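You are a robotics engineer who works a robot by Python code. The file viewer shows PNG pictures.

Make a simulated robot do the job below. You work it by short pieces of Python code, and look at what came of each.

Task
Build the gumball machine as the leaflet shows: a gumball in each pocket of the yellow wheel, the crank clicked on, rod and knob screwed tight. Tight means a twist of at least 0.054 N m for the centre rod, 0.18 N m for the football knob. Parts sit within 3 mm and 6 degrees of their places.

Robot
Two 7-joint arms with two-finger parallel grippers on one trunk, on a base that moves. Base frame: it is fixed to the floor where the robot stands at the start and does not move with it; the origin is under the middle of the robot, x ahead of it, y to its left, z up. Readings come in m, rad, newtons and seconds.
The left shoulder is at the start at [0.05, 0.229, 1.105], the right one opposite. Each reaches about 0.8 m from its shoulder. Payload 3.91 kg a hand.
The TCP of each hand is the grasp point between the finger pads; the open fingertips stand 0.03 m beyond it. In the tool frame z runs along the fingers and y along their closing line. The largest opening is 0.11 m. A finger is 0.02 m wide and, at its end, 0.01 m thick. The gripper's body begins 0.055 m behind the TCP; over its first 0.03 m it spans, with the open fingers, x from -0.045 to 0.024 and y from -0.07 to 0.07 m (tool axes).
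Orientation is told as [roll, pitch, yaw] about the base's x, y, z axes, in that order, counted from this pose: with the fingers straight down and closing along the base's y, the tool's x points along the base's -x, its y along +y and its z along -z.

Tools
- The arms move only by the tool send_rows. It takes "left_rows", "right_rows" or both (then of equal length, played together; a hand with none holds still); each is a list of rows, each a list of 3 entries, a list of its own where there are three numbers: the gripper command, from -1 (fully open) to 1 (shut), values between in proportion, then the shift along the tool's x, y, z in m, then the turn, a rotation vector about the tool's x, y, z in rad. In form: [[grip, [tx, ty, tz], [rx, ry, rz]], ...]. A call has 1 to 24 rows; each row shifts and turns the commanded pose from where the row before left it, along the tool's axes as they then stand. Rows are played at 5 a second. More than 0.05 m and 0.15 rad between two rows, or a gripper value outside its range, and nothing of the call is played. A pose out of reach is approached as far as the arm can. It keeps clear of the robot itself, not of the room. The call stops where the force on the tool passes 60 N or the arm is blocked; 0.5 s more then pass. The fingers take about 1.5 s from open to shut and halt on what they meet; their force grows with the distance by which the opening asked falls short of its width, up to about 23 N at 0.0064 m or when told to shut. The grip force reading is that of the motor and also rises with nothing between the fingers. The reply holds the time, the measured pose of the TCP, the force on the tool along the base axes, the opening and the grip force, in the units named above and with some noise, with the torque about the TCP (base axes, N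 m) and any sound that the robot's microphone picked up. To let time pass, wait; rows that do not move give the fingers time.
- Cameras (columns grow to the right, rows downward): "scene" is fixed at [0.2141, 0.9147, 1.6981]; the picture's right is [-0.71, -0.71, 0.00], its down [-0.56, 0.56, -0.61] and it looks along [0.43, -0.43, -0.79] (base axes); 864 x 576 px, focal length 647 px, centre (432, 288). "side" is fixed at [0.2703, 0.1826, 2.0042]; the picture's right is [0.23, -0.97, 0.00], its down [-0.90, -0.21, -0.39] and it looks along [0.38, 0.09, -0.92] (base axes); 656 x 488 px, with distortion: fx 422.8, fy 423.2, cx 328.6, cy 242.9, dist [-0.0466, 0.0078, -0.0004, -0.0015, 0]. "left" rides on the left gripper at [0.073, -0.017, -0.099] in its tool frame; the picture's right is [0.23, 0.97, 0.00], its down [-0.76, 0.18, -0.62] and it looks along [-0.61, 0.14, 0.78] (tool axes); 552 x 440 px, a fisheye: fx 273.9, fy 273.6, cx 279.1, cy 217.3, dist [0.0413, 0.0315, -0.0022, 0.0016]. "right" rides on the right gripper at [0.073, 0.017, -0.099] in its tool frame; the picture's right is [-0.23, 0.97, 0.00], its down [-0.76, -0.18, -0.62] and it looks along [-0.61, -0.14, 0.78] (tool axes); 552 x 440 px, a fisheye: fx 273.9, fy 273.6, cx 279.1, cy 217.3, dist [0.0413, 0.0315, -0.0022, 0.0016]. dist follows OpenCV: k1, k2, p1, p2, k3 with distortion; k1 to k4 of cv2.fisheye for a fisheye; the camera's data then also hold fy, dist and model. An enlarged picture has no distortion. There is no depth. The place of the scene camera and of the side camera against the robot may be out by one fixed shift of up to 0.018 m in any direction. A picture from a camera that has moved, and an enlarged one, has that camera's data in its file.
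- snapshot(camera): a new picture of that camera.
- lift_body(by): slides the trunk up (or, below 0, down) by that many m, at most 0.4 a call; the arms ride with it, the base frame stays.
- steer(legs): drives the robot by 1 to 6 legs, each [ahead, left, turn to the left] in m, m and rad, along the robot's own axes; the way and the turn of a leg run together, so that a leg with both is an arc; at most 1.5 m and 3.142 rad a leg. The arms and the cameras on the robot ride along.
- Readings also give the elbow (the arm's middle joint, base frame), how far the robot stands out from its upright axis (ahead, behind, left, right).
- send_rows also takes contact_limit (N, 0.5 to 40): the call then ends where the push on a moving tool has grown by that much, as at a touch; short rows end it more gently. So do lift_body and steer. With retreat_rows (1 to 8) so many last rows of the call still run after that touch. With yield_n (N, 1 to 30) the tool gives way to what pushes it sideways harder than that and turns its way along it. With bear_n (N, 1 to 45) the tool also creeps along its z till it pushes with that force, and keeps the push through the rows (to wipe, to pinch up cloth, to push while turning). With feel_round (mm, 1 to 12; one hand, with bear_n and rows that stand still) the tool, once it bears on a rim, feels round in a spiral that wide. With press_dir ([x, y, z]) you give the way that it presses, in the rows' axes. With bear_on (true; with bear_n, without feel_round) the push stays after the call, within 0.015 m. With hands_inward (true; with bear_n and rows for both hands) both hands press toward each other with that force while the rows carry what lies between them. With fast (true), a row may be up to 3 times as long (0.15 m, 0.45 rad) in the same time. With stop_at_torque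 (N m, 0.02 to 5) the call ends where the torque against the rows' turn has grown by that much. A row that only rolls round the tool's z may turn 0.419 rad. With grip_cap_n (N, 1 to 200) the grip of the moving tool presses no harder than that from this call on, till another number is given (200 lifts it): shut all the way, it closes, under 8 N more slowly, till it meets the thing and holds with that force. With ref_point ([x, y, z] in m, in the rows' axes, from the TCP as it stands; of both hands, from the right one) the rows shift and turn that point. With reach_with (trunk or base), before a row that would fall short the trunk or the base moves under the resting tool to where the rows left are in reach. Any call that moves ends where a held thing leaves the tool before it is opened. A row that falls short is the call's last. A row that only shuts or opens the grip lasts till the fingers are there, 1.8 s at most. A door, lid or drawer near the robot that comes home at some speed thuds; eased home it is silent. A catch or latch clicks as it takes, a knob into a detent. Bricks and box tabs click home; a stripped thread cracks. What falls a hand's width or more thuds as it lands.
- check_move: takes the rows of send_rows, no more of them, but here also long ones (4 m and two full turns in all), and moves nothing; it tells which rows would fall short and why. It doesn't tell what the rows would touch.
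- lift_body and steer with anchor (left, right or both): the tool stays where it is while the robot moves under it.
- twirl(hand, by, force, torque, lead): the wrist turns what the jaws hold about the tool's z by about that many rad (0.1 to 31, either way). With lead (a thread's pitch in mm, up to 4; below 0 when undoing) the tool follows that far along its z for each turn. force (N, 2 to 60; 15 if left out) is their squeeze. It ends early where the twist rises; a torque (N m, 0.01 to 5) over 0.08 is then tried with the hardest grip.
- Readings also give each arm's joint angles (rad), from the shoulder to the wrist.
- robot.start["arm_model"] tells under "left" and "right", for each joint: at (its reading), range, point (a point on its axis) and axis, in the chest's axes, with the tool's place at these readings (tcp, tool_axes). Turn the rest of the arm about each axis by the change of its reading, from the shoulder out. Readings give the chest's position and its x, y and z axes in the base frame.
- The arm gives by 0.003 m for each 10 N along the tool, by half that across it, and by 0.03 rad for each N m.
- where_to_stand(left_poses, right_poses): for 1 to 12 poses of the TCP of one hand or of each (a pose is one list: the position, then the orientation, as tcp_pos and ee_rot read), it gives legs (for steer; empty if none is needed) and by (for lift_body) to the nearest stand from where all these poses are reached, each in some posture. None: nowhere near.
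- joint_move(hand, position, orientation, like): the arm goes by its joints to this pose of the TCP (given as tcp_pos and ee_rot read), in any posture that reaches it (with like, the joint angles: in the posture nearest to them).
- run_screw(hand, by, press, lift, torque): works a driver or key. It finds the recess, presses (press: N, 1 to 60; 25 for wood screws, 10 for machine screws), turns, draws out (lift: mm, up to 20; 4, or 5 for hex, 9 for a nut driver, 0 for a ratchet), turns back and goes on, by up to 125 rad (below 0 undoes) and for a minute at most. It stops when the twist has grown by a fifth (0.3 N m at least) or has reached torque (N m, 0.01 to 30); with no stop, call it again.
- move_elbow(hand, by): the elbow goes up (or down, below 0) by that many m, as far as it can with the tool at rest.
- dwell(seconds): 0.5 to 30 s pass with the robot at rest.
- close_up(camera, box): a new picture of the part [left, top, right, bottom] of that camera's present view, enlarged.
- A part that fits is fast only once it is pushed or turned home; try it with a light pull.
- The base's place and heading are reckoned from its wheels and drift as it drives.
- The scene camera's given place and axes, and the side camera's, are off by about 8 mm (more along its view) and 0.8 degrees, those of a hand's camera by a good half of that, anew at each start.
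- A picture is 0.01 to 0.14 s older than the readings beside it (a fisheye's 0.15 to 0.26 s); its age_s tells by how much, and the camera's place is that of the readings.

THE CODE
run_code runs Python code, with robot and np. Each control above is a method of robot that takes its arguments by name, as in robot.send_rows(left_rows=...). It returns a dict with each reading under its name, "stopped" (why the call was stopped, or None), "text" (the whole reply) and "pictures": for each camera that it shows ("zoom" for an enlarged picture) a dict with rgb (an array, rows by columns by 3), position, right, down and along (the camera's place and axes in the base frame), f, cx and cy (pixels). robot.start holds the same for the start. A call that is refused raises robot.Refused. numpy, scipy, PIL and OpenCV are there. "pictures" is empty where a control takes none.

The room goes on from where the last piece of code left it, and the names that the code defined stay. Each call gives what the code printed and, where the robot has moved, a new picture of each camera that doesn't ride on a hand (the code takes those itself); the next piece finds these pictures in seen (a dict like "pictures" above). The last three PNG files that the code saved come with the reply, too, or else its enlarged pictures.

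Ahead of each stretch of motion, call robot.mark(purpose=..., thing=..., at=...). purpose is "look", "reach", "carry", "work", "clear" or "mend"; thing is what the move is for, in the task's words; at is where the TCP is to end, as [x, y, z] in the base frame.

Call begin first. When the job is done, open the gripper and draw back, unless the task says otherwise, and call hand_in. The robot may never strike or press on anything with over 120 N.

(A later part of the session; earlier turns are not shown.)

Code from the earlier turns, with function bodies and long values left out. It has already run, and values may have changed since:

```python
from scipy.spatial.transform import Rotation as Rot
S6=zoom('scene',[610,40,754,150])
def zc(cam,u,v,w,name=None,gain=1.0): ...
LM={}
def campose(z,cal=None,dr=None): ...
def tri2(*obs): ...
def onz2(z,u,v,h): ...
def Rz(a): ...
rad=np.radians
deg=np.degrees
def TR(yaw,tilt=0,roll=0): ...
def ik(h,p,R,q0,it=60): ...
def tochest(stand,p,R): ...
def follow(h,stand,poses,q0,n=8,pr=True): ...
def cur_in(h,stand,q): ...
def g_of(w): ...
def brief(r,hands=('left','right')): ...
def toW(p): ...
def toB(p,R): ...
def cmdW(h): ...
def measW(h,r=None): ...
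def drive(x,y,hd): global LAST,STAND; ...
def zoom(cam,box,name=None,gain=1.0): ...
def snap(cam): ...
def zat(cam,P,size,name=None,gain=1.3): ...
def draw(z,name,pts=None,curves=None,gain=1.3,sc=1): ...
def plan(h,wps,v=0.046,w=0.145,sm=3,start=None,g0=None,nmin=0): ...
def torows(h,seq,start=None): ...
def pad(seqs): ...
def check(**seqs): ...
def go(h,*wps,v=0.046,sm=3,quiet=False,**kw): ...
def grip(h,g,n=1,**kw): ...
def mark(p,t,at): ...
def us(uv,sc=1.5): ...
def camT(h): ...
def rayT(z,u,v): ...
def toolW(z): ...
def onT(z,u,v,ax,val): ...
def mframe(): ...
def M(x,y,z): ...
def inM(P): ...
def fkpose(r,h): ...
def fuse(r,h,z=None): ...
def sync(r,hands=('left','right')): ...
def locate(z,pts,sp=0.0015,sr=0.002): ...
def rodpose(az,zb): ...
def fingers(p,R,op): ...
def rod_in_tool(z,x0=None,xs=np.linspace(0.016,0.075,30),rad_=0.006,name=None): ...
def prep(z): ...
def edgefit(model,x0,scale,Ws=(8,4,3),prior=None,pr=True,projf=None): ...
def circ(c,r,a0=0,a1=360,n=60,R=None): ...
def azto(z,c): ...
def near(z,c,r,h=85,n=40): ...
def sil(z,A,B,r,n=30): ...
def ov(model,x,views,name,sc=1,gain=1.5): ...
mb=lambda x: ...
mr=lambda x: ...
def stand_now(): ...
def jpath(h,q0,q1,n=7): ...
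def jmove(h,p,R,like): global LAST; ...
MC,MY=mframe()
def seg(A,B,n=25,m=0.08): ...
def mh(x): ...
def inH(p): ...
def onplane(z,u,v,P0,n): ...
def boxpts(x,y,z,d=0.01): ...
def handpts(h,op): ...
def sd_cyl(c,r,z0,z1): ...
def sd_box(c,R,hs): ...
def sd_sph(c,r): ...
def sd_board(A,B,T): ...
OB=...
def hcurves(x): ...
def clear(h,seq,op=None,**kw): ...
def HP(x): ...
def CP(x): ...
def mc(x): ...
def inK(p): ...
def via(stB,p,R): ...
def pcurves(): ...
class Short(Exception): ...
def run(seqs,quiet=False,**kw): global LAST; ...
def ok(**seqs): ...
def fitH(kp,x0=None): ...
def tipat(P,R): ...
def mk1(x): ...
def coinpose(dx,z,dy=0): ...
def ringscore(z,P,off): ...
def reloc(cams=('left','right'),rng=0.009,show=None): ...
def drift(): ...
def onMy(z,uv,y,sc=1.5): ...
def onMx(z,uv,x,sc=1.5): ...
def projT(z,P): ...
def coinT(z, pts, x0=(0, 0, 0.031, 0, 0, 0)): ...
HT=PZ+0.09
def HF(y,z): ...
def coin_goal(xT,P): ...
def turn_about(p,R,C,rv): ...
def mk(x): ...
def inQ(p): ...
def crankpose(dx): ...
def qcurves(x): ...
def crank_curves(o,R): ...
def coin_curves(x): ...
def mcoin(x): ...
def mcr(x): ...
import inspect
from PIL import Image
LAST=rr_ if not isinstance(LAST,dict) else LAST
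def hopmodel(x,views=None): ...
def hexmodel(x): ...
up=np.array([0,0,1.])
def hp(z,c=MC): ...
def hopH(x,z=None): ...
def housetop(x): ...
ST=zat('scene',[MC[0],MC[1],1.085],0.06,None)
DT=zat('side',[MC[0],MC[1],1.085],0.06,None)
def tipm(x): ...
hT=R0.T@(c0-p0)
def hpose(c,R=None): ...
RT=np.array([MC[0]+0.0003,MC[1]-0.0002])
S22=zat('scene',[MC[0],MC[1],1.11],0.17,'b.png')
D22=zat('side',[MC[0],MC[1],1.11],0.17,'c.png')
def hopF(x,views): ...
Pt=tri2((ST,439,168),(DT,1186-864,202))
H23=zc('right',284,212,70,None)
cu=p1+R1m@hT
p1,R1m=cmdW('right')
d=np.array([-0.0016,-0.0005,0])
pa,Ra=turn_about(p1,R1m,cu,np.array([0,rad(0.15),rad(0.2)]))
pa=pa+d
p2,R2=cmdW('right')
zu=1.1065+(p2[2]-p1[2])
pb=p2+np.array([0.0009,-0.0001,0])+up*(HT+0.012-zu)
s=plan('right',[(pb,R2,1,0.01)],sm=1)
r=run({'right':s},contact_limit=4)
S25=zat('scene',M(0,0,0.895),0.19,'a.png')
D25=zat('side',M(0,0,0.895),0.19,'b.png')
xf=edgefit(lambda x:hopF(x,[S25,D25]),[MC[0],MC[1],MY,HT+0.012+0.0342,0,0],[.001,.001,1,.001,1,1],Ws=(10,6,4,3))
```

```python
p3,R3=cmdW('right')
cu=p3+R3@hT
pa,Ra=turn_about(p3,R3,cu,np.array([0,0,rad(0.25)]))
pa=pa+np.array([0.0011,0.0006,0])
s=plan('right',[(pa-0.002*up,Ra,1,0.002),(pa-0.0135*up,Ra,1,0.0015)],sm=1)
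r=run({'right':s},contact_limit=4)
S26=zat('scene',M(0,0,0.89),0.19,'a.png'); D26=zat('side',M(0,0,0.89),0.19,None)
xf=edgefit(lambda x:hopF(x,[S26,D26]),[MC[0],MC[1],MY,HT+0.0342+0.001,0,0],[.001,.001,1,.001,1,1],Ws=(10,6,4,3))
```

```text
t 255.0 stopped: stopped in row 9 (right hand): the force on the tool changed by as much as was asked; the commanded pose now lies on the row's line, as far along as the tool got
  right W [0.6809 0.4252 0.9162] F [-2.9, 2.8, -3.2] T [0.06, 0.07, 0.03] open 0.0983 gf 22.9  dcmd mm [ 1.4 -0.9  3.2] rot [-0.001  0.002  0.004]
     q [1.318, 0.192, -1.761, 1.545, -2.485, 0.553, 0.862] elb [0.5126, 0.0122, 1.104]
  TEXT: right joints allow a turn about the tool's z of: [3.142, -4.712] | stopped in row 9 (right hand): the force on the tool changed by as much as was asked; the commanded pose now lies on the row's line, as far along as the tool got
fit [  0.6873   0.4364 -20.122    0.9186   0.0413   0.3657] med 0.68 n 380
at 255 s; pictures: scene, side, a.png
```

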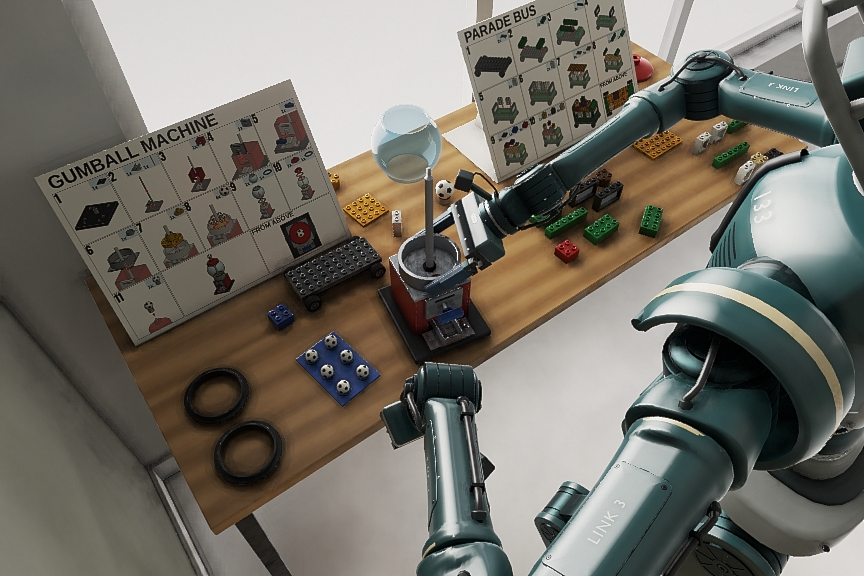

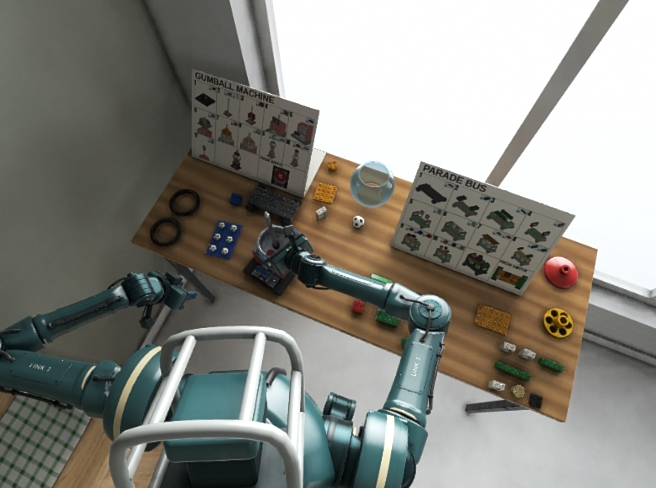

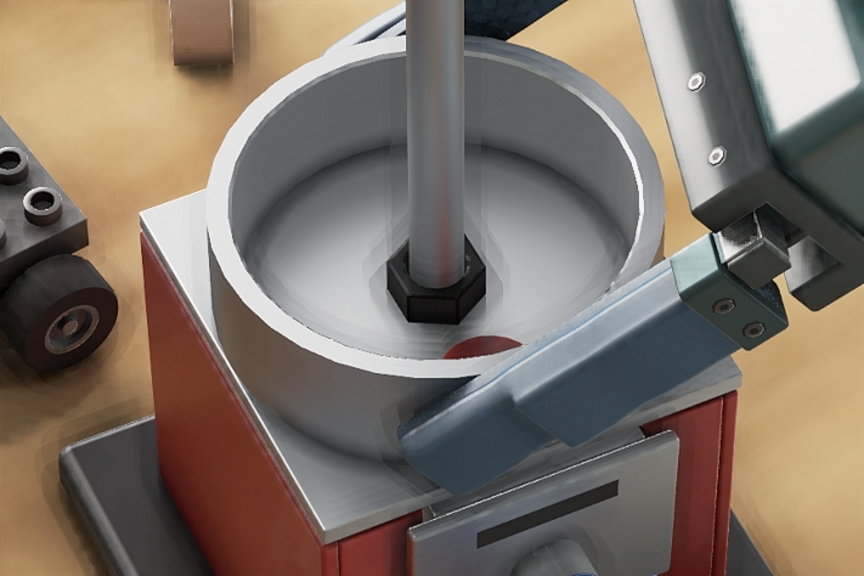

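```python
p4,R4=cmdW('right')
s=plan('right',[(p4+np.array([-0.0008,0.0007,-0.001]),R4,1,0.001),(p4+np.array([-0.0008,0.0007,-0.003]),R4,1,0.001)],sm=1)
s=s+[s[-1]]*2
r=run({'right':s})
print(r.get('right_mean force'))
S26=zat('scene',M(0,0,0.89),0.19,'a.png'); D26=zat('side',M(0,0,0.89),0.19,None)
xf=edgefit(lambda x:hopF(x,[S26,D26]),[MC[0],MC[1],MY,HT+0.0342,0,0],[.001,.001,1,.001,1,1],Ws=(10,6,4,3))
```

```text
t 256.3 stopped: None
  right W [0.6805 0.4251 0.9158] F [1.2, 2.3, 2.5] T [-0.09, -0.09, -0.01] open 0.0983 gf 23.5  dcmd mm [ 0.5 -0.9  2.1] rot [-0.001 -0.008 -0.001]
     q [1.312, 0.192, -1.758, 1.548, -2.499, 0.56, 0.866] elb [0.514, 0.0142, 1.1064]
  TEXT: right joints allow a turn about the tool's z of: [3.142, -4.712]
[1.12, 2.33, 1.77]
fit [  0.6869   0.4363 -20.0815   0.9182  -0.0379  -0.0864] med 0.62 n 386
at 256 s; pictures: scene, side, a.png
```

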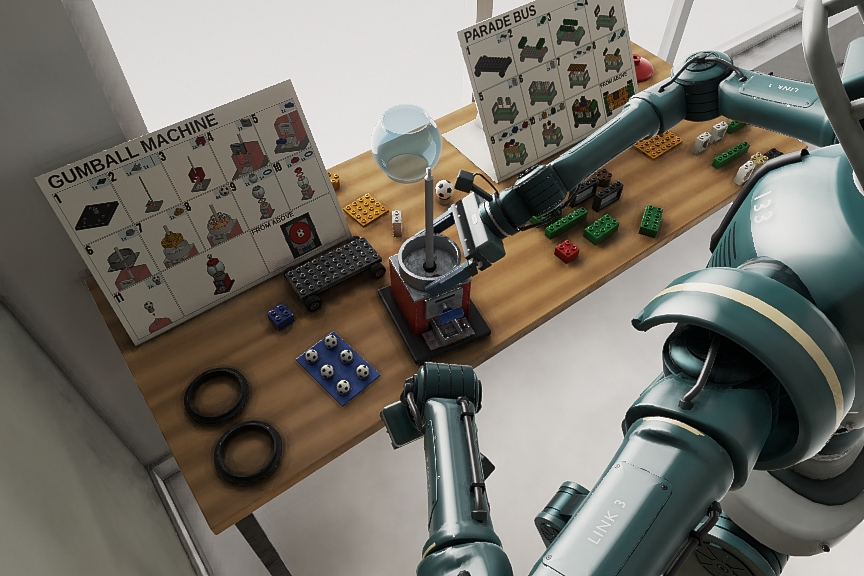

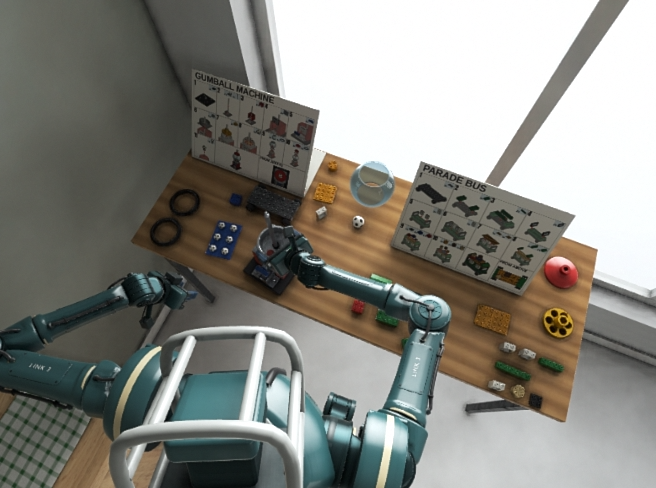

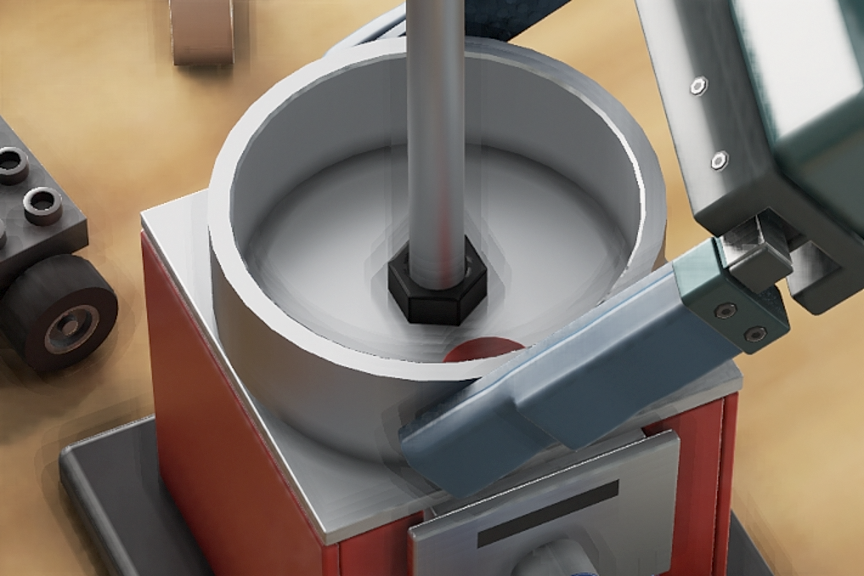

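```python
SW=zat('scene',[0.6805,-0.4097,0.80],0.15,'a.png'); DW=zat('side',[0.6805,-0.4097,0.80],0.15,'b.png')
DL=zat('side',[0.845,-0.42,0.80],0.17,'c.png')
print(SW['f'],DW['f'])
```

```text
9479.5 5832.1
at 256 s; pictures: a.png, b.png, c.png
```

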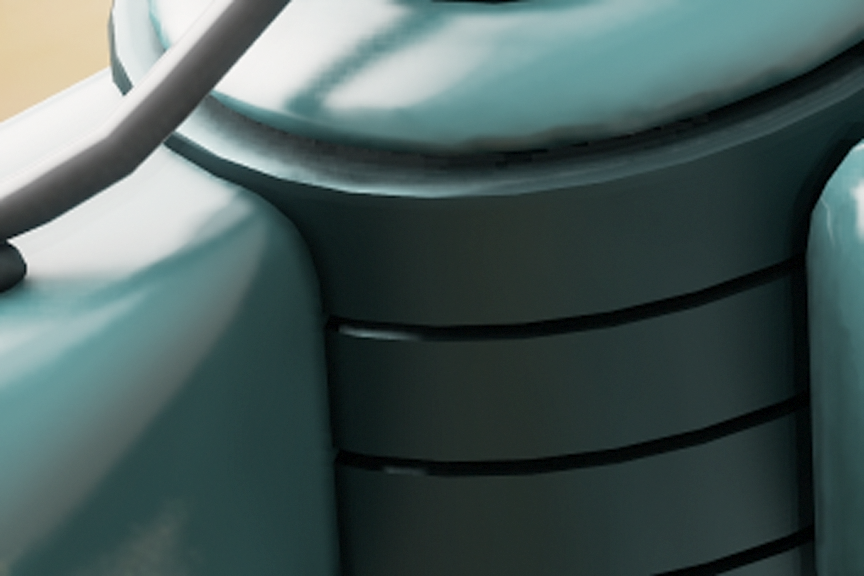

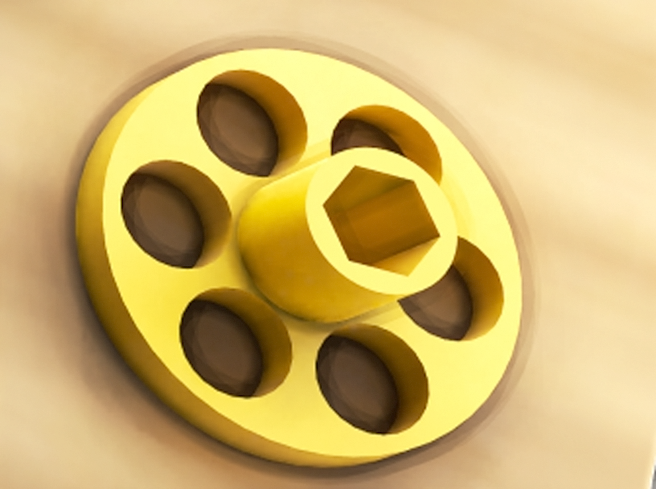

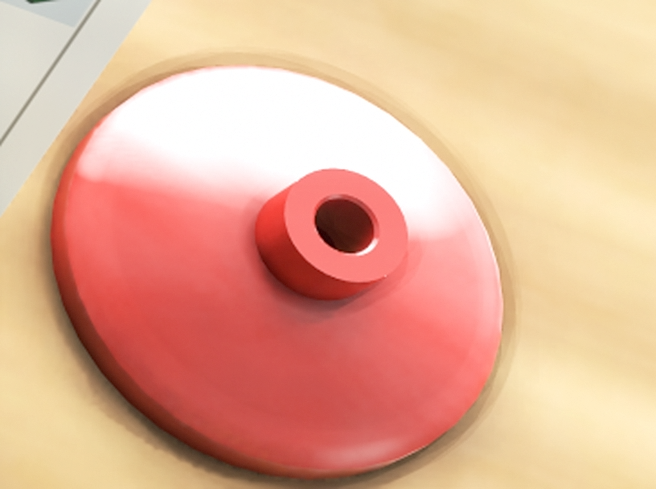

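```python
def wheelm(x,views=None):
    cx,cy,a,ah,zd,zh,R,rp,rr,rhub,rhex=x
    out=[]
    for z in (views or [S6,DW]):
        out+=[(z,circ([cx,cy,zd],R)),(z,circ([cx,cy,zh],rhub))]
        for i in range(6):
            t=rad(a+60*i); out.append((z,circ([cx+rp*np.cos(t),cy+rp*np.sin(t),zd],rr,n=24)))
            V=[np.array([cx+rhex*np.cos(rad(ah+60*k)),cy+rhex*np.sin(rad(ah+60*k)),zh]) for k in (i,i+1)]
            out.append((z,seg(V[0],V[1],8)))
    return out
c=onz2(DW,381,221,0.8186); print(c)
for uv in [(356,165),(414,180),(439,236),(406,276),(349,262),(323,206)]:
    d=onz2(DW,*uv,0.8186)-c; print(np.hypot(*d[:2]).round(4),deg(np.arctan2(d[1],d[0])).round(1))
for h in (0.791,0.793,0.795): print(onz2(DW,313,252,h))
c2=onz2(DW,313,252,0.793)
for uv in [(252,123),(176,214),(236,342),(372,379)]:
    d=onz2(DW,*uv,0.793)-c2; print(np.hypot(*d[:2]).round(4),deg(np.arctan2(d[1],d[0])).round(1))
Image.fromarray(S6['rgb']).save('a.png')
```

```text
[ 0.6797 -0.4097  0.8186]
0.0118 25.9
0.012 -32.2
0.0115 -92.1
0.0115 -153.7
0.0118 148.5
0.0116 87.9
[ 0.6793 -0.4099  0.791 ]
[ 0.6786 -0.4089  0.793 ]
[ 0.6779 -0.4079  0.795 ]
0.028 27.6
0.028 86.8
0.0273 146.5
0.0271 -152.8
at 256 s; pictures: a.png
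```

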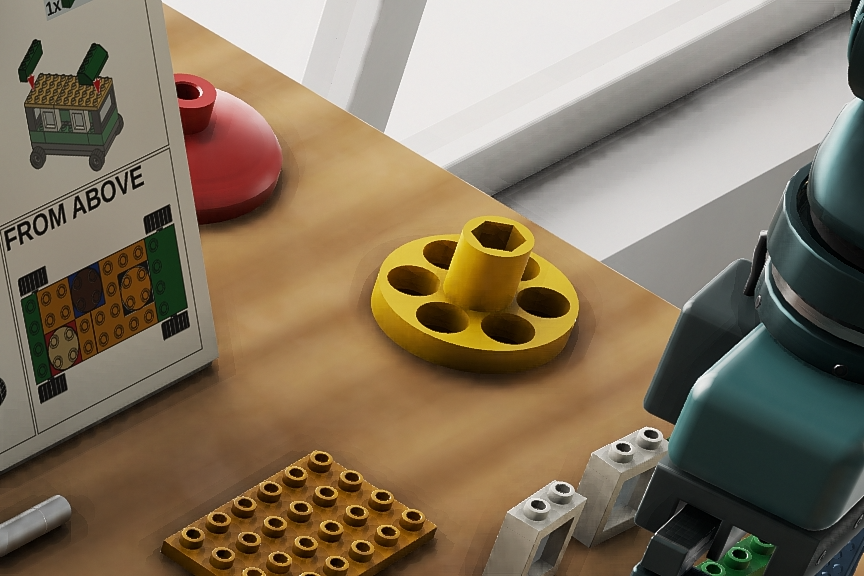

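```python
xw=edgefit(wheelm,[0.6797,-0.4097,27.3,27.3,0.7912,0.8186,0.0415,0.0275,0.0105,0.015,0.0117],[.001,.001,1,1,.001,.001,.001,.001,.001,.001,.001],Ws=(8,5,3,2))
ov(wheelm,xw,[S6,DW],'a.png')
WH=xw.copy()
```

```text
fit [ 0.6799 -0.4098 27.5166 27.5891  0.7903  0.8183  0.0427  0.0276  0.0114  0.0151  0.0117] med 0.03 n 616
at 256 s; pictures: a.png
```

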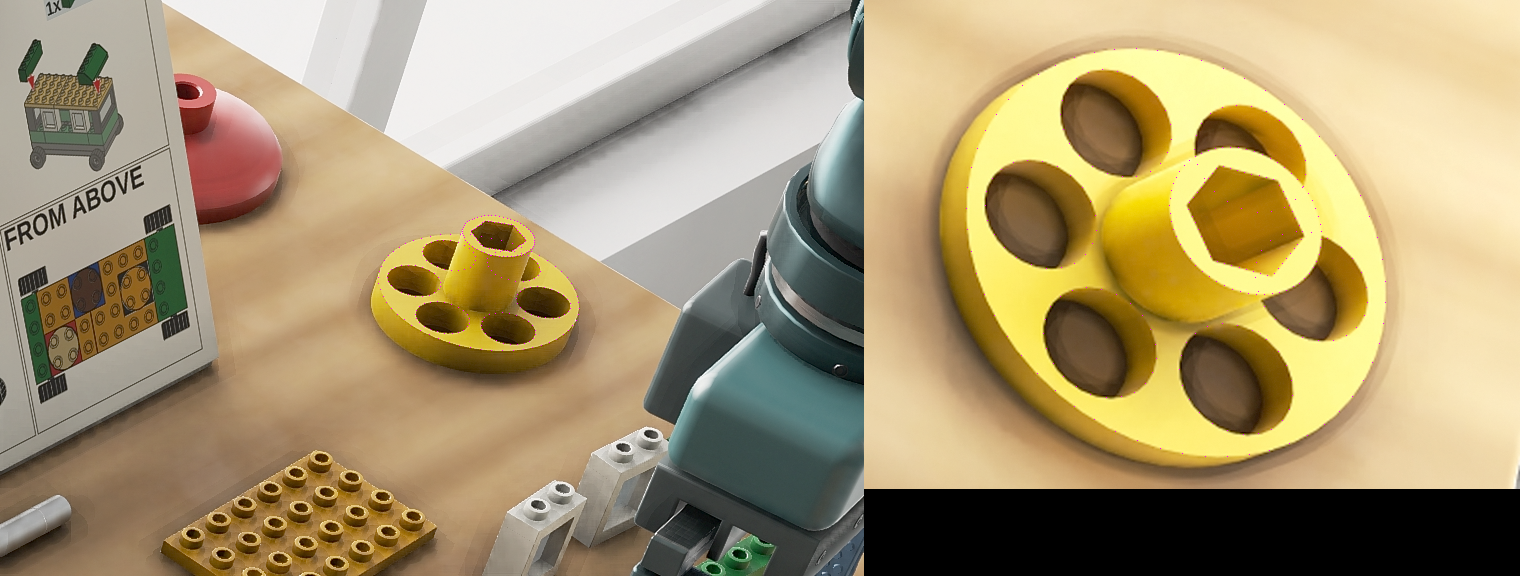

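```python
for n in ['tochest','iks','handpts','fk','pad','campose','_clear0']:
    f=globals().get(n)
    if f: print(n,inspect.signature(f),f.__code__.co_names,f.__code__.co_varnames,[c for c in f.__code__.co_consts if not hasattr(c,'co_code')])
o=ik('right',*tochest(stand_now(),*cmdW('right')),np.array(LAST['right_joint angles'])); print(o)
hpn=handpts('left',0.02); print({k:(v.shape,v.min(0).round(3),v.max(0).round(3)) for k,v in hpn.items()})
SBa=zat('scene',[0.71,0.627,0.79],0.17,'a.png'); DBa=zat('side',[0.71,0.627,0.79],0.17,None)
SRi=zat('scene',[0.75,0.80,0.785],0.26,'b.png',gain=2.2); DRi=zat('side',[0.75,0.80,0.785],0.28,'c.png',gain=2.2)
```

```text
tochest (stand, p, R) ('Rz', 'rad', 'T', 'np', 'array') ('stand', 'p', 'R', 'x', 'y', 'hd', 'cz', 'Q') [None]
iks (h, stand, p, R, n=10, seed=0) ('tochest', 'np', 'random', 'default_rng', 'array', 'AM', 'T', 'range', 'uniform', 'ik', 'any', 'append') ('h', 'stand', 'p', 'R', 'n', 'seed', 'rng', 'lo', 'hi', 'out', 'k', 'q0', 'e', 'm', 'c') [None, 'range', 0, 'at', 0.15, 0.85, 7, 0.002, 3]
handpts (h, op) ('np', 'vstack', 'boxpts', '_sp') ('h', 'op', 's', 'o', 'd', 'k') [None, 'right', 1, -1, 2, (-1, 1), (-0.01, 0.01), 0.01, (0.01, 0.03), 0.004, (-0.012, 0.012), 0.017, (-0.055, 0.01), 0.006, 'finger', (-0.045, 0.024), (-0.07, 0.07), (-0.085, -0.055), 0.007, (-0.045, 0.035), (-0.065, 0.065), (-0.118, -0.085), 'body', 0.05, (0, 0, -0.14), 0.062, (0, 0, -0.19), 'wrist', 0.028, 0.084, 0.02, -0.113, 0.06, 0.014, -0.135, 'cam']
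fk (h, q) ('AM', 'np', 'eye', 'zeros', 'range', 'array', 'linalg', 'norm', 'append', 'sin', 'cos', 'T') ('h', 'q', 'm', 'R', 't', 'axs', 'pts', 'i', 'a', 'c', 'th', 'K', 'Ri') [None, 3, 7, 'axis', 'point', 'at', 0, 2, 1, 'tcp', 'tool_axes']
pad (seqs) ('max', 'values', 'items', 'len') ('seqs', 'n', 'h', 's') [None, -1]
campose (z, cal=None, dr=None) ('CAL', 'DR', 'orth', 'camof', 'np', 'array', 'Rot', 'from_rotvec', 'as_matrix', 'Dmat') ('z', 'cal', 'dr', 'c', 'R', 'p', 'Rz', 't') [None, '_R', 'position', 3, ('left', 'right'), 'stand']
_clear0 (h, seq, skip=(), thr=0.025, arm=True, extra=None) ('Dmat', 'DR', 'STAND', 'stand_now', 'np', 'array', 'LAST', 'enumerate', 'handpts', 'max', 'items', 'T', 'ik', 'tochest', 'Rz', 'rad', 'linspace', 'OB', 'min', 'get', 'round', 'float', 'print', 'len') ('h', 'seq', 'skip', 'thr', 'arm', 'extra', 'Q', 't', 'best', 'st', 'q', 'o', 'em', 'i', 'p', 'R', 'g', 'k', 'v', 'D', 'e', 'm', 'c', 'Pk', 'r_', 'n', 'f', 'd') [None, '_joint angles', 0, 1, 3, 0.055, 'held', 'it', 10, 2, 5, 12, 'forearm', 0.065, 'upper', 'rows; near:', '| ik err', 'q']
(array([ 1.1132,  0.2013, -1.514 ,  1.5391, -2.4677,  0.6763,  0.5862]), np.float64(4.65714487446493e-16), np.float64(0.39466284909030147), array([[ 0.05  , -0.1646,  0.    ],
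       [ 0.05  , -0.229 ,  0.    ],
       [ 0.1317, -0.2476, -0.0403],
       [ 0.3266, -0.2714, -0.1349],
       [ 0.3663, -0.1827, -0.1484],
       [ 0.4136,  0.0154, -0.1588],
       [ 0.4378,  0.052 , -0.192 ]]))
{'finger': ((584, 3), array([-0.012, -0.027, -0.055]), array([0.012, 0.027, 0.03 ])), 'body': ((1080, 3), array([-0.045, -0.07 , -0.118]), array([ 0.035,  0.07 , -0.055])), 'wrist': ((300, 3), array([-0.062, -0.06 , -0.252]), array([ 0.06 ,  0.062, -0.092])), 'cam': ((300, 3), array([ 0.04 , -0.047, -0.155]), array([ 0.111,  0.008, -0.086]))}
at 256 s; pictures: a.png, b.png, c.png
```

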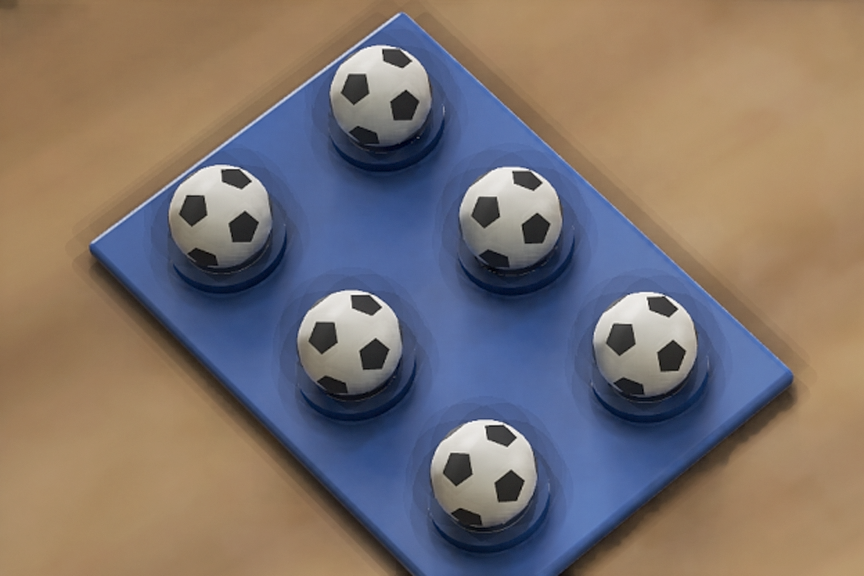

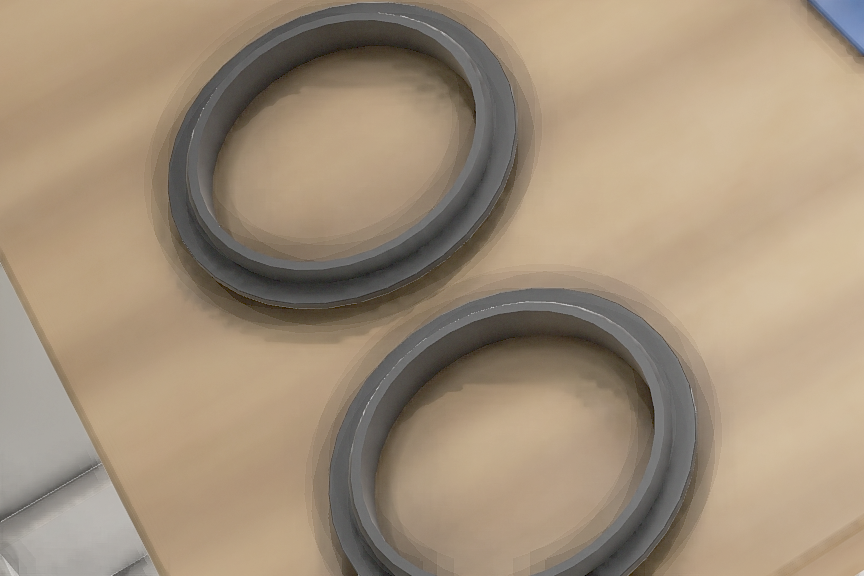

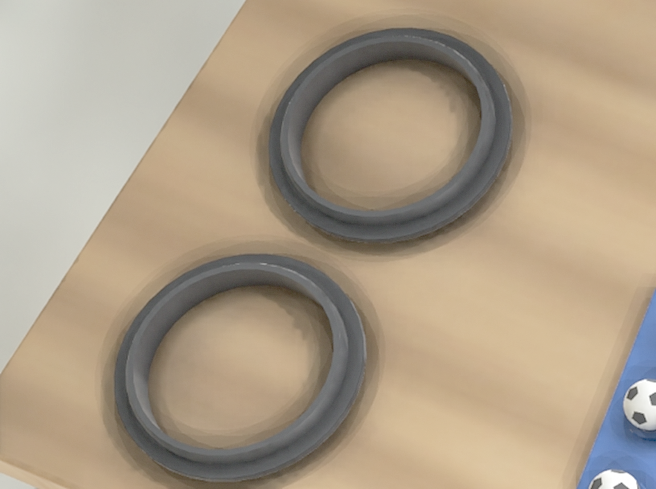

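```python
def sphc(z,c,r,n=36):
    pc=campose(z)[0]; d=np.array(c)-pc; D=np.linalg.norm(d); d/=D
    a=np.cross(d,[0.3,0.2,1]); a/=np.linalg.norm(a); b=np.cross(d,a)
    t=np.linspace(0,2*np.pi,n); k=r*np.sqrt(1-(r/D)**2)
    return np.array(c)-d*r*r/D+k*(np.outer(np.cos(t),a)+np.outer(np.sin(t),b))
B0=[LM['ball1'],LM['ball2'],(LM['ball1']+LM['ball5'])/2,(LM['ball2']+LM['ball6'])/2,LM['ball5'],LM['ball6']]
def ballm(x):
    return [(z,sphc(z,[x[2*i],x[2*i+1],x[12]],x[13])) for z in (SBa,DBa) for i in range(6)]
xb=edgefit(ballm,list(np.array(B0)[:,:2].ravel())+[0.793,0.01],[.001]*14,Ws=(8,4,3))
BALL=[np.array([xb[2*i],xb[2*i+1],xb[12]]) for i in range(6)]; BR=xb[13]
ov(ballm,xb,[SBa,DBa],'a.png')
print(tri2((SRi,341,141),(DRi,391,126)),tri2((SRi,513,446),(DRi,238,357)))
def ringm(x):
    out=[]
    zt,zf,ri,ro,rf,zb=x[4:]
    for z in (SRi,DRi):
        pc=campose(z)[0]
        for c in (x[0:2],x[2:4]):
            a=deg(np.arctan2(c[1]-pc[1],c[0]-pc[0]))
            out+=[(z,circ([*c,zt],ri)),(z,circ([*c,zt],ro,a+110,a+250,30)),(z,circ([*c,zf],rf,a-80,a+80,40)),(z,circ([*c,zf],rf,a+120,a+240,30)),(z,circ([*c,zb],ri,a-55,a+55,25))]
    return out
xr=edgefit(ringm,[0.805,0.79,0.692,0.81,0.797,0.790,0.039,0.043,0.0495,0.7792],[.001]*10,Ws=(10,6,4,2))
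ov(ringm,xr,[SRi,DRi],'b.png',gain=2.5)
```

```text
fit [0.749  0.6058 0.7498 0.6458 0.709  0.6064 0.7097 0.6464 0.669  0.6071 0.6696 0.6471 0.7932 0.01  ] med 0.25 n 430
(array([0.8053, 0.7925, 0.7893]), [0.0004, 0.0004]) (array([0.6916, 0.8134, 0.7907]), [0.001, 0.001])
fit [0.8038 0.7932 0.6914 0.8102 0.8011 0.7878 0.0396 0.0449 0.0493 0.7782] med 0.54 n 656
at 256 s; pictures: a.png, b.png
```

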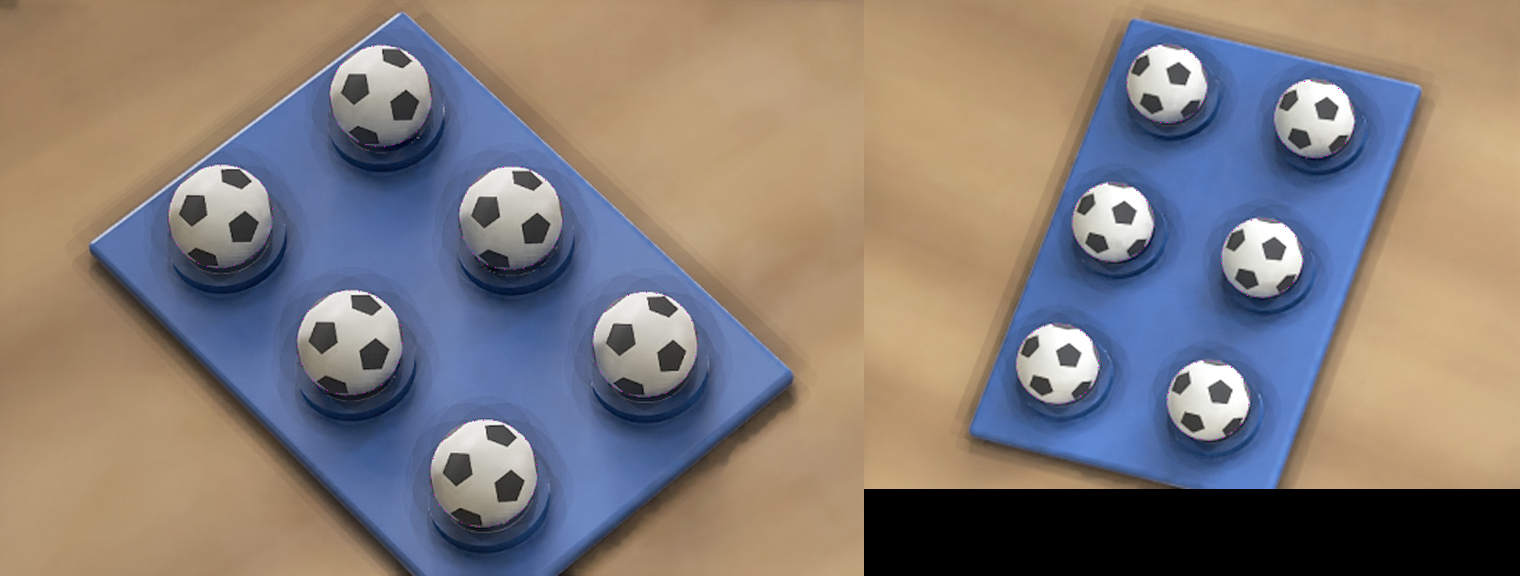

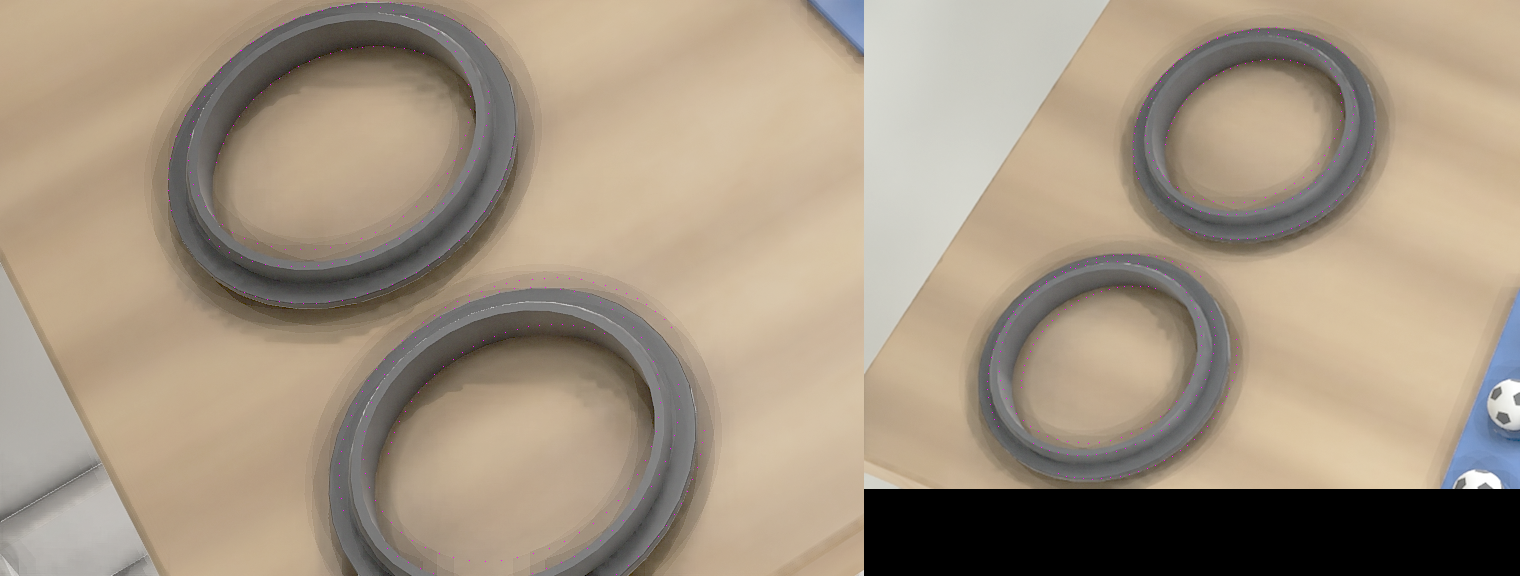

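```python
xr=edgefit(ringm,[0.804,0.793,0.690,0.8142,0.793,0.787,0.039,0.043,0.0495,0.7792],[.001]*10,Ws=(5,4,3,2))
ov(ringm,xr,[SRi,DRi],'b.png',gain=2.5)
HZ=0.9182; FL=HZ-0.0302   # rim, floor
HC=np.array([0.6869,0.4364]); HY=-20.1
def bpose(ang,lean=28,zb=HZ+0.001,phi=0,d=0.025):
    c=np.array([HC[0]+0.0276*np.cos(rad(ang)),HC[1]+0.0276*np.sin(rad(ang)),zb])
    R=TR(ang+180+phi,lean,0); return c-d*R[:,2],R
def armclear(h,st,c):
    Q=Rz(rad(st[2])); W=np.array([st[0],st[1],st[3]])+c@Q.T
    f=W[3]+np.outer(np.linspace(0,1,14),W[5]-W[3]); u=W[1]+np.outer(np.linspace(0,1,10),W[3]-W[1])
    return min(OB['rod'](f).min()-0.055,OB['rod'](u).min()-0.065),W[3]
def best(h,st,p,R,q0):
    q,e,m,c=ik(h,*tochest(st,p,R),q0,it=60)
    d,el=armclear(h,st,c); return q,e,m,d,el
print(LAST['left_joint angles'])
angs=[HY+180,HY+120,HY+60,HY,HY-60,HY+240]
for lean in (22,25,28):
    p,R=bpose(HY,lean); hpn=handpts('left',0.026)
    print(lean,{k:round(float(OB['rod'](p+v@R.T).min()),4) for k,v in hpn.items()})
for st in [(0.25,0.2,0,1.28),(0.30,0.15,0,1.28),(0.30,0.2,-10,1.28),(0.3,0.3,-20,1.28),(0.3,0.3,0,1.28)]:
    print(st)
    q=np.array(LAST['left_joint angles'])
    for a in [HY+180,HY+120,HY+60,HY,None,HY+240,HY+300]:
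        if a is None: q=q180.copy(); continue
        for aa in ([a] if a==HY+180 else [a+(30 if a<HY+180 else -30),a]):
            q,e,m,d,el=best('left',st,*bpose(aa,26),q)
        if a==HY+180: q180=q.copy()
        print('  ',round(a),q.round(2),'err',round(e,3),'m',round(m,2),'clr',round(d,3),el.round(2))
```

```text
fit [0.8036 0.7932 0.6907 0.814  0.7938 0.788  0.0394 0.042  0.0493 0.7787] med 0.22 n 698
[1.19, 1.735, -1.651, 2.388, 1.103, -0.897, 0.471]
22 {'finger': 0.015, 'body': 0.0101, 'wrist': 0.0338, 'cam': 0.1182}
25 {'finger': 0.015, 'body': 0.0149, 'wrist': 0.0417, 'cam': 0.1246}
28 {'finger': 0.0149, 'body': 0.0197, 'wrist': 0.0493, 'cam': 0.1306}
(0.25, 0.2, 0, 1.28)
   160 [ 0.94  1.2  -1.48  2.16  0.76 -0.95  0.81] err 0.0 m 0.36 clr 0.061 [0.41 0.71 1.21]
   100 [ 0.93  1.15 -1.3   1.75  1.64 -1.01 -0.95] err 0.0 m 0.77 clr 0.061 [0.42 0.7  1.2 ]
   40 [ 1.18  0.79 -1.48  1.26  1.78 -1.5  -2.02] err 0.0 m 0.51 clr 0.052 [0.52 0.63 1.19]
   -20 [ 1.36  0.5  -1.78  1.18  1.67 -1.65 -2.81] err 0.0 m 0.19 clr 0.005 [0.57 0.56 1.22]
   220 [ 1.06  0.81 -1.58  2.07  0.67 -1.62  2.03] err 0.0 m 0.39 clr 0.055 [0.5  0.64 1.17]
   280 [ 1.24  0.53 -1.66  1.59  1.15 -1.77  2.86] err 0.0 m 0.14 clr 0.001 [0.56 0.57 1.19]
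(0.3, 0.15, 0, 1.28)
   160 [ 0.86  1.44 -1.5   2.26  0.73 -0.8   0.77] err 0.0 m 0.25 clr 0.061 [0.4  0.68 1.24]
   100 [ 0.81  1.36 -1.26  1.85  1.72 -0.94 -1.09] err 0.0 m 0.66 clr 0.061 [0.42 0.68 1.23]
   40 [ 1.1   1.   -1.43  1.46  1.76 -1.49 -2.05] err 0.0 m 0.52 clr 0.052 [0.52 0.63 1.2 ]
   -20 [ 1.36  0.73 -1.8   1.46  1.63 -1.61 -2.76] err 0.0 m 0.24 clr 0.01 [0.59 0.57 1.23]
   220 [ 0.86  1.03 -1.44  2.26  0.55 -1.61  1.97] err 0.0 m 0.25 clr 0.057 [0.49 0.63 1.17]
   280 [ 1.13  0.75 -1.57  1.85  1.06 -1.82  2.88] err 0.0 m 0.12 clr -0.004 [0.57 0.57 1.18]
(0.3, 0.2, -10, 1.28)
   160 [ 0.75  1.54 -1.53  2.41  0.47 -0.85  1.12] err 0.0 m 0.1 clr 0.061 [0.46 0.72 1.26]
   100 [ 0.65  1.55 -1.24  2.04  1.67 -0.73 -0.91] err 0.0 m 0.47 clr 0.061 [0.46 0.72 1.26]
   40 [ 0.87  1.19 -1.23  1.68  1.74 -1.41 -1.88] err 0.0 m 0.59 clr 0.058 [0.54 0.68 1.2 ]
   -20 [ 1.31  0.91 -1.75  1.64  1.63 -1.58 -2.58] err 0.0 m 0.42 clr 0.021 [0.62 0.61 1.22]
   220 [ 0.79  1.06 -1.45  2.36  0.54 -1.71  2.19] err 0.0 m 0.16 clr 0.045 [0.55 0.65 1.16]
   280 [ 0.94  0.83 -1.37  1.96  1.03 -1.92  3.  ] err 0.006 m 0.0 clr -0.023 [0.61 0.6  1.15]
(0.3, 0.3, -20, 1.28)
   160 [ 0.68  1.36 -1.53  2.51  0.28 -1.18  1.45] err 0.007 m 0.0 clr 0.059 [0.58 0.76 1.22]
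   100 [ 0.6   1.57 -1.28  2.25  1.28 -0.62 -0.37] err 0.0 m 0.26 clr 0.061 [0.55 0.78 1.27]
   40 [ 0.76  1.25 -1.16  1.88  1.7  -1.28 -1.61] err 0.0 m 0.64 clr 0.062 [0.6  0.74 1.2 ]
   -20 [ 1.26  0.92 -1.7   1.74  1.65 -1.54 -2.33] err 0.0 m 0.46 clr 0.037 [0.69 0.65 1.22]
   220 [ 0.96  0.86 -1.65  2.34  0.66 -1.85  2.55] err 0.0 m 0.15 clr 0.015 [0.67 0.65 1.15]
   280 [ 0.71  0.68 -1.1   1.96  0.94 -2.01  3.  ] err 0.085 m 0.0 clr -0.047 [0.65 0.61 1.1 ]
(0.3, 0.3, 0, 1.28)
   160 [ 0.9   0.94 -1.55  2.31  0.52 -1.25  1.14] err 0.0 m 0.2 clr 0.061 [0.51 0.77 1.16]
   100 [ 0.95  1.06 -1.41  2.02  1.35 -0.95 -0.5 ] err 0.0 m 0.49 clr 0.061 [0.49 0.79 1.18]
   40 [ 1.14  0.73 -1.48  1.56  1.71 -1.4  -1.69] err 0.0 m 0.61 clr 0.062 [0.57 0.72 1.18]
   -20 [ 1.36  0.38 -1.79  1.36  1.71 -1.6  -2.51] err 0.0 m 0.41 clr 0.023 [0.64 0.63 1.21]
   220 [ 1.2   0.47 -1.81  2.09  0.77 -1.74  2.4 ] err 0.0 m 0.27 clr 0.033 [0.61 0.65 1.17]
   280 [ 1.09  0.3  -1.52  1.62  1.07 -1.96  3.  ] err 0.018 m 0.0 clr -0.028 [0.62 0.6  1.14]
at 256 s; pictures: b.png
```

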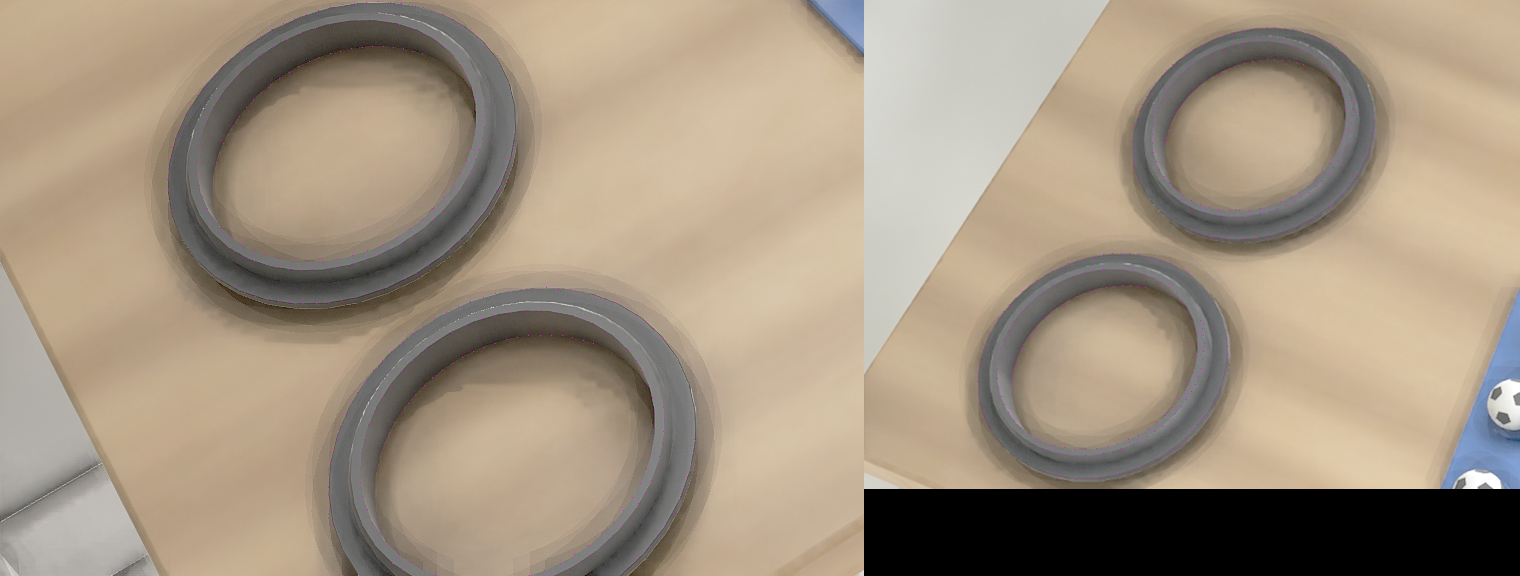

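```python
RING=[np.array([0.6907,0.814]),np.array([0.8036,0.7932])]
def chain(h,st,poses,q,n=4,names=None):
    prev=None; res=[]
    for i,(p,R) in enumerate(poses):
        E=0;Mn=9;Dn=9
        if prev is None: ts=[1.0]; p0,R0=p,R
        else: ts=np.linspace(0,1,n+1)[1:]; p0,R0=prev
        rv=Rot.from_matrix(R0.T@R).as_rotvec()
        for t in ts:
            q,e,m,d,el=best(h,st,p0+(p-p0)*t,R0@Rot.from_rotvec(rv*t).as_matrix(),q)
            E=max(E,e);Mn=min(Mn,m);Dn=min(Dn,d)
        print('  ',names[i] if names else i,q.round(2),'err',round(E,3),'m',round(Mn,2),'clr',round(Dn,3),el.round(2)); prev=(p,R)
    return q
def pick(c,yaw,tilt,roll=0,d=0.025):
    R=TR(yaw,tilt,roll); return np.array(c)-d*R[:,2],R
qR=np.array(LAST['right_joint angles'])
for st in [(0.26,0.36,0,1.19),(0.26,0.36,15,1.19),(0.30,0.39,0,1.25),(0.30,0.39,15,1.25)]:
    print(st)
    chain('right',st,[pick([*HC,1.14],70,53,180,0.014),pick([*HC,0.92],70,53,180,0.014),pick([0.62,0.36,1.0],60,30,90),pick([0.6,0.45,0.97],40,26),pick(BALL[4],40,26),pick([0.6,0.45,0.97],40,26),bpose(HY+240,26),pick([0.66,0.38,0.97],70,26),bpose(HY+300,26),bpose(HY+330,26),bpose(HY+360,26)],qR,names=['wtop','wdown','roll','mid','pick','mid','220','mid','280','310','340'])
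```

```text
(0.26, 0.36, 0, 1.19)
   wtop [ 1.77  0.54 -1.54  2.   -1.66  0.73  0.37] err 0.0 m 0.51 clr 0.172 [ 0.58 -0.01  1.24]
   wdown [ 0.96  0.51 -1.36  1.91 -2.23  0.72  0.16] err 0.0 m 0.48 clr 0.102 [ 0.54 -0.    1.03]
   roll [ 1.54  0.62 -1.55  2.28 -1.91  1.16 -0.89] err 0.0 m 0.23 clr 0.113 [ 0.57 -0.03  1.18]
   mid [ 1.73  0.13 -1.78  2.1  -1.99  1.21 -1.75] err 0.0 m 0.27 clr 0.117 [0.62 0.11 1.24]
   pick [ 1.15 -0.36 -1.83  1.08 -2.27  1.03 -2.15] err 0.0 m 0.04 clr 0.041 [0.57 0.26 1.07]
   mid [ 1.72  0.13 -1.78  2.1  -1.99  1.22 -1.75] err 0.0 m 0.18 clr 0.042 [0.62 0.11 1.23]
   220 [ 1.57  0.27 -1.83  1.97 -2.1   1.12 -1.98] err 0.0 m 0.44 clr 0.062 [0.61 0.07 1.18]
   mid [ 1.72  0.5  -1.82  2.03 -1.69  0.92 -2.79] err 0.0 m 0.21 clr 0.071 [0.59 0.   1.23]
   280 [ 1.33  0.37 -1.51  1.64 -1.57  1.16 -3.  ] err 0.201 m 0.0 clr 0.062 [0.6  0.04 1.12]
   310 [ 1.2   0.18 -1.27  1.31 -1.56  1.53 -3.  ] err 0.403 m 0.0 clr 0.06 [0.6  0.09 1.08]
   340 [ 1.27 -0.05 -1.29  0.94 -1.54  1.74 -3.  ] err 0.585 m 0.0 clr 0.054 [0.61 0.16 1.1 ]
(0.26, 0.36, 15, 1.19)
   wtop [ 1.74  0.89 -1.48  2.23 -1.78  0.84  0.55] err 0.0 m 0.28 clr 0.172 [ 0.63 -0.02  1.23]
   wdown [ 0.61  0.76 -1.    2.14 -2.39  0.83  0.21] err 0.0 m 0.25 clr 0.102 [ 0.56 -0.01  1.  ]
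   roll [ 1.44  0.94 -1.45  2.5  -1.98  1.27 -0.76] err 0.0 m 0.01 clr 0.113 [ 0.62 -0.03  1.17]
   mid [ 1.74  0.37 -1.81  2.29 -2.04  1.31 -1.56] err 0.0 m 0.05 clr 0.116 [0.67 0.14 1.23]
   pick [ 1.28 -0.08 -1.9   1.36 -2.28  1.05 -1.85] err 0.0 m 0.32 clr 0.012 [0.64 0.27 1.09]
   mid [ 1.73  0.37 -1.81  2.29 -2.04  1.31 -1.56] err 0.0 m 0.22 clr 0.022 [0.67 0.14 1.23]
   220 [ 1.51  0.58 -1.8   2.19 -2.21  1.25 -1.83] err 0.0 m 0.24 clr 0.062 [0.67 0.07 1.17]
   mid [ 1.69  0.85 -1.8   2.26 -1.82  1.01 -2.62] err 0.0 m 0.25 clr 0.071 [ 0.63 -0.01  1.21]
   280 [ 1.42  0.75 -1.63  1.91 -1.58  1.02 -3.  ] err 0.15 m 0.0 clr 0.062 [0.65 0.02 1.15]
   310 [ 1.11  0.57 -1.18  1.63 -1.56  1.48 -3.  ] err 0.353 m 0.0 clr 0.06 [0.65 0.07 1.08]
   340 [ 1.16  0.37 -1.17  1.34 -1.54  1.73 -3.  ] err 0.519 m 0.0 clr 0.06 [0.66 0.13 1.08]
(0.3, 0.39, 0, 1.25)
   wtop [ 1.59  0.67 -1.54  2.22 -1.93  0.74  0.5 ] err 0.0 m 0.29 clr 0.172 [ 0.61 -0.02  1.25]
   wdown [ 0.54  0.55 -1.12  1.97 -2.34  0.77 -0.09] err 0.0 m 0.3 clr 0.102 [0.5  0.01 1.02]
   roll [ 1.25  0.74 -1.53  2.43 -2.19  1.21 -0.89] err 0.0 m 0.08 clr 0.113 [ 0.58 -0.03  1.17]
   mid [ 1.56  0.16 -1.89  2.24 -2.25  1.28 -1.61] err 0.0 m 0.12 clr 0.117 [0.66 0.13 1.24]
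   pick [ 1.04 -0.29 -1.93  1.19 -2.43  0.99 -2.  ] err 0.0 m 0.11 clr 0.028 [0.6  0.27 1.1 ]
   mid [ 1.56  0.16 -1.89  2.24 -2.25  1.28 -1.61] err 0.0 m 0.25 clr 0.033 [0.66 0.13 1.24]
   220 [ 1.38  0.36 -1.88  2.09 -2.36  1.16 -1.9 ] err 0.0 m 0.3 clr 0.062 [0.64 0.07 1.19]
   mid [ 1.69  0.56 -2.01  2.18 -1.95  0.79 -2.61] err 0.0 m 0.34 clr 0.071 [0.62 0.01 1.27]
   280 [ 1.41  0.47 -1.82  1.79 -1.58  0.88 -3.  ] err 0.184 m 0.0 clr 0.062 [0.63 0.04 1.2 ]
   310 [ 1.14  0.33 -1.41  1.5  -1.57  1.36 -3.  ] err 0.395 m 0.0 clr 0.06 [0.62 0.08 1.13]
   340 [ 1.16  0.12 -1.38  1.2  -1.56  1.62 -3.  ] err 0.563 m 0.0 clr 0.058 [0.64 0.14 1.13]
(0.3, 0.39, 15, 1.25)
   wtop [ 1.51  1.02 -1.45  2.45 -2.05  0.84  0.65] err 0.0 m 0.07 clr 0.172 [ 0.65 -0.02  1.24]
   wdown [ 0.04  0.58 -0.58  2.17 -2.45  0.91 -0.22] err 0.0 m 0.08 clr 0.102 [0.47 0.03 0.99]
   roll [ 0.95  1.05 -1.29  2.51 -2.31  1.32 -0.81] err 0.089 m 0.0 clr 0.113 [ 0.61 -0.03  1.15]
   mid [ 1.56  0.36 -1.94  2.41 -2.32  1.39 -1.4 ] err 0.057 m 0.0 clr 0.111 [0.72 0.17 1.24]
   pick [ 1.16 -0.05 -2.    1.42 -2.46  1.03 -1.69] err 0.0 m 0.31 clr -0.003 [0.67 0.29 1.12]
   mid [ 1.56  0.36 -1.94  2.41 -2.32  1.39 -1.39] err 0.0 m 0.1 clr 0.009 [0.72 0.17 1.24]
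   220 [ 1.29  0.65 -1.85  2.28 -2.49  1.28 -1.76] err 0.0 m 0.12 clr 0.062 [0.69 0.08 1.17]
   mid [ 1.5   0.95 -1.87  2.39 -2.13  0.98 -2.51] err 0.0 m 0.12 clr 0.071 [0.66 0.   1.23]
   280 [ 1.69  0.72 -2.2   2.03 -1.63  0.59 -3.  ] err 0.113 m 0.0 clr 0.062 [0.69 0.06 1.27]
   310 [ 1.09  0.71 -1.39  1.78 -1.57  1.26 -3.  ] err 0.351 m 0.0 clr 0.06 [0.67 0.06 1.14]
   340 [ 1.07  0.5  -1.28  1.53 -1.56  1.57 -3.  ] err 0.511 m 0.0 clr 0.06 [0.68 0.12 1.12]
at 256 s; pictures: none, as the robot has not moved
```

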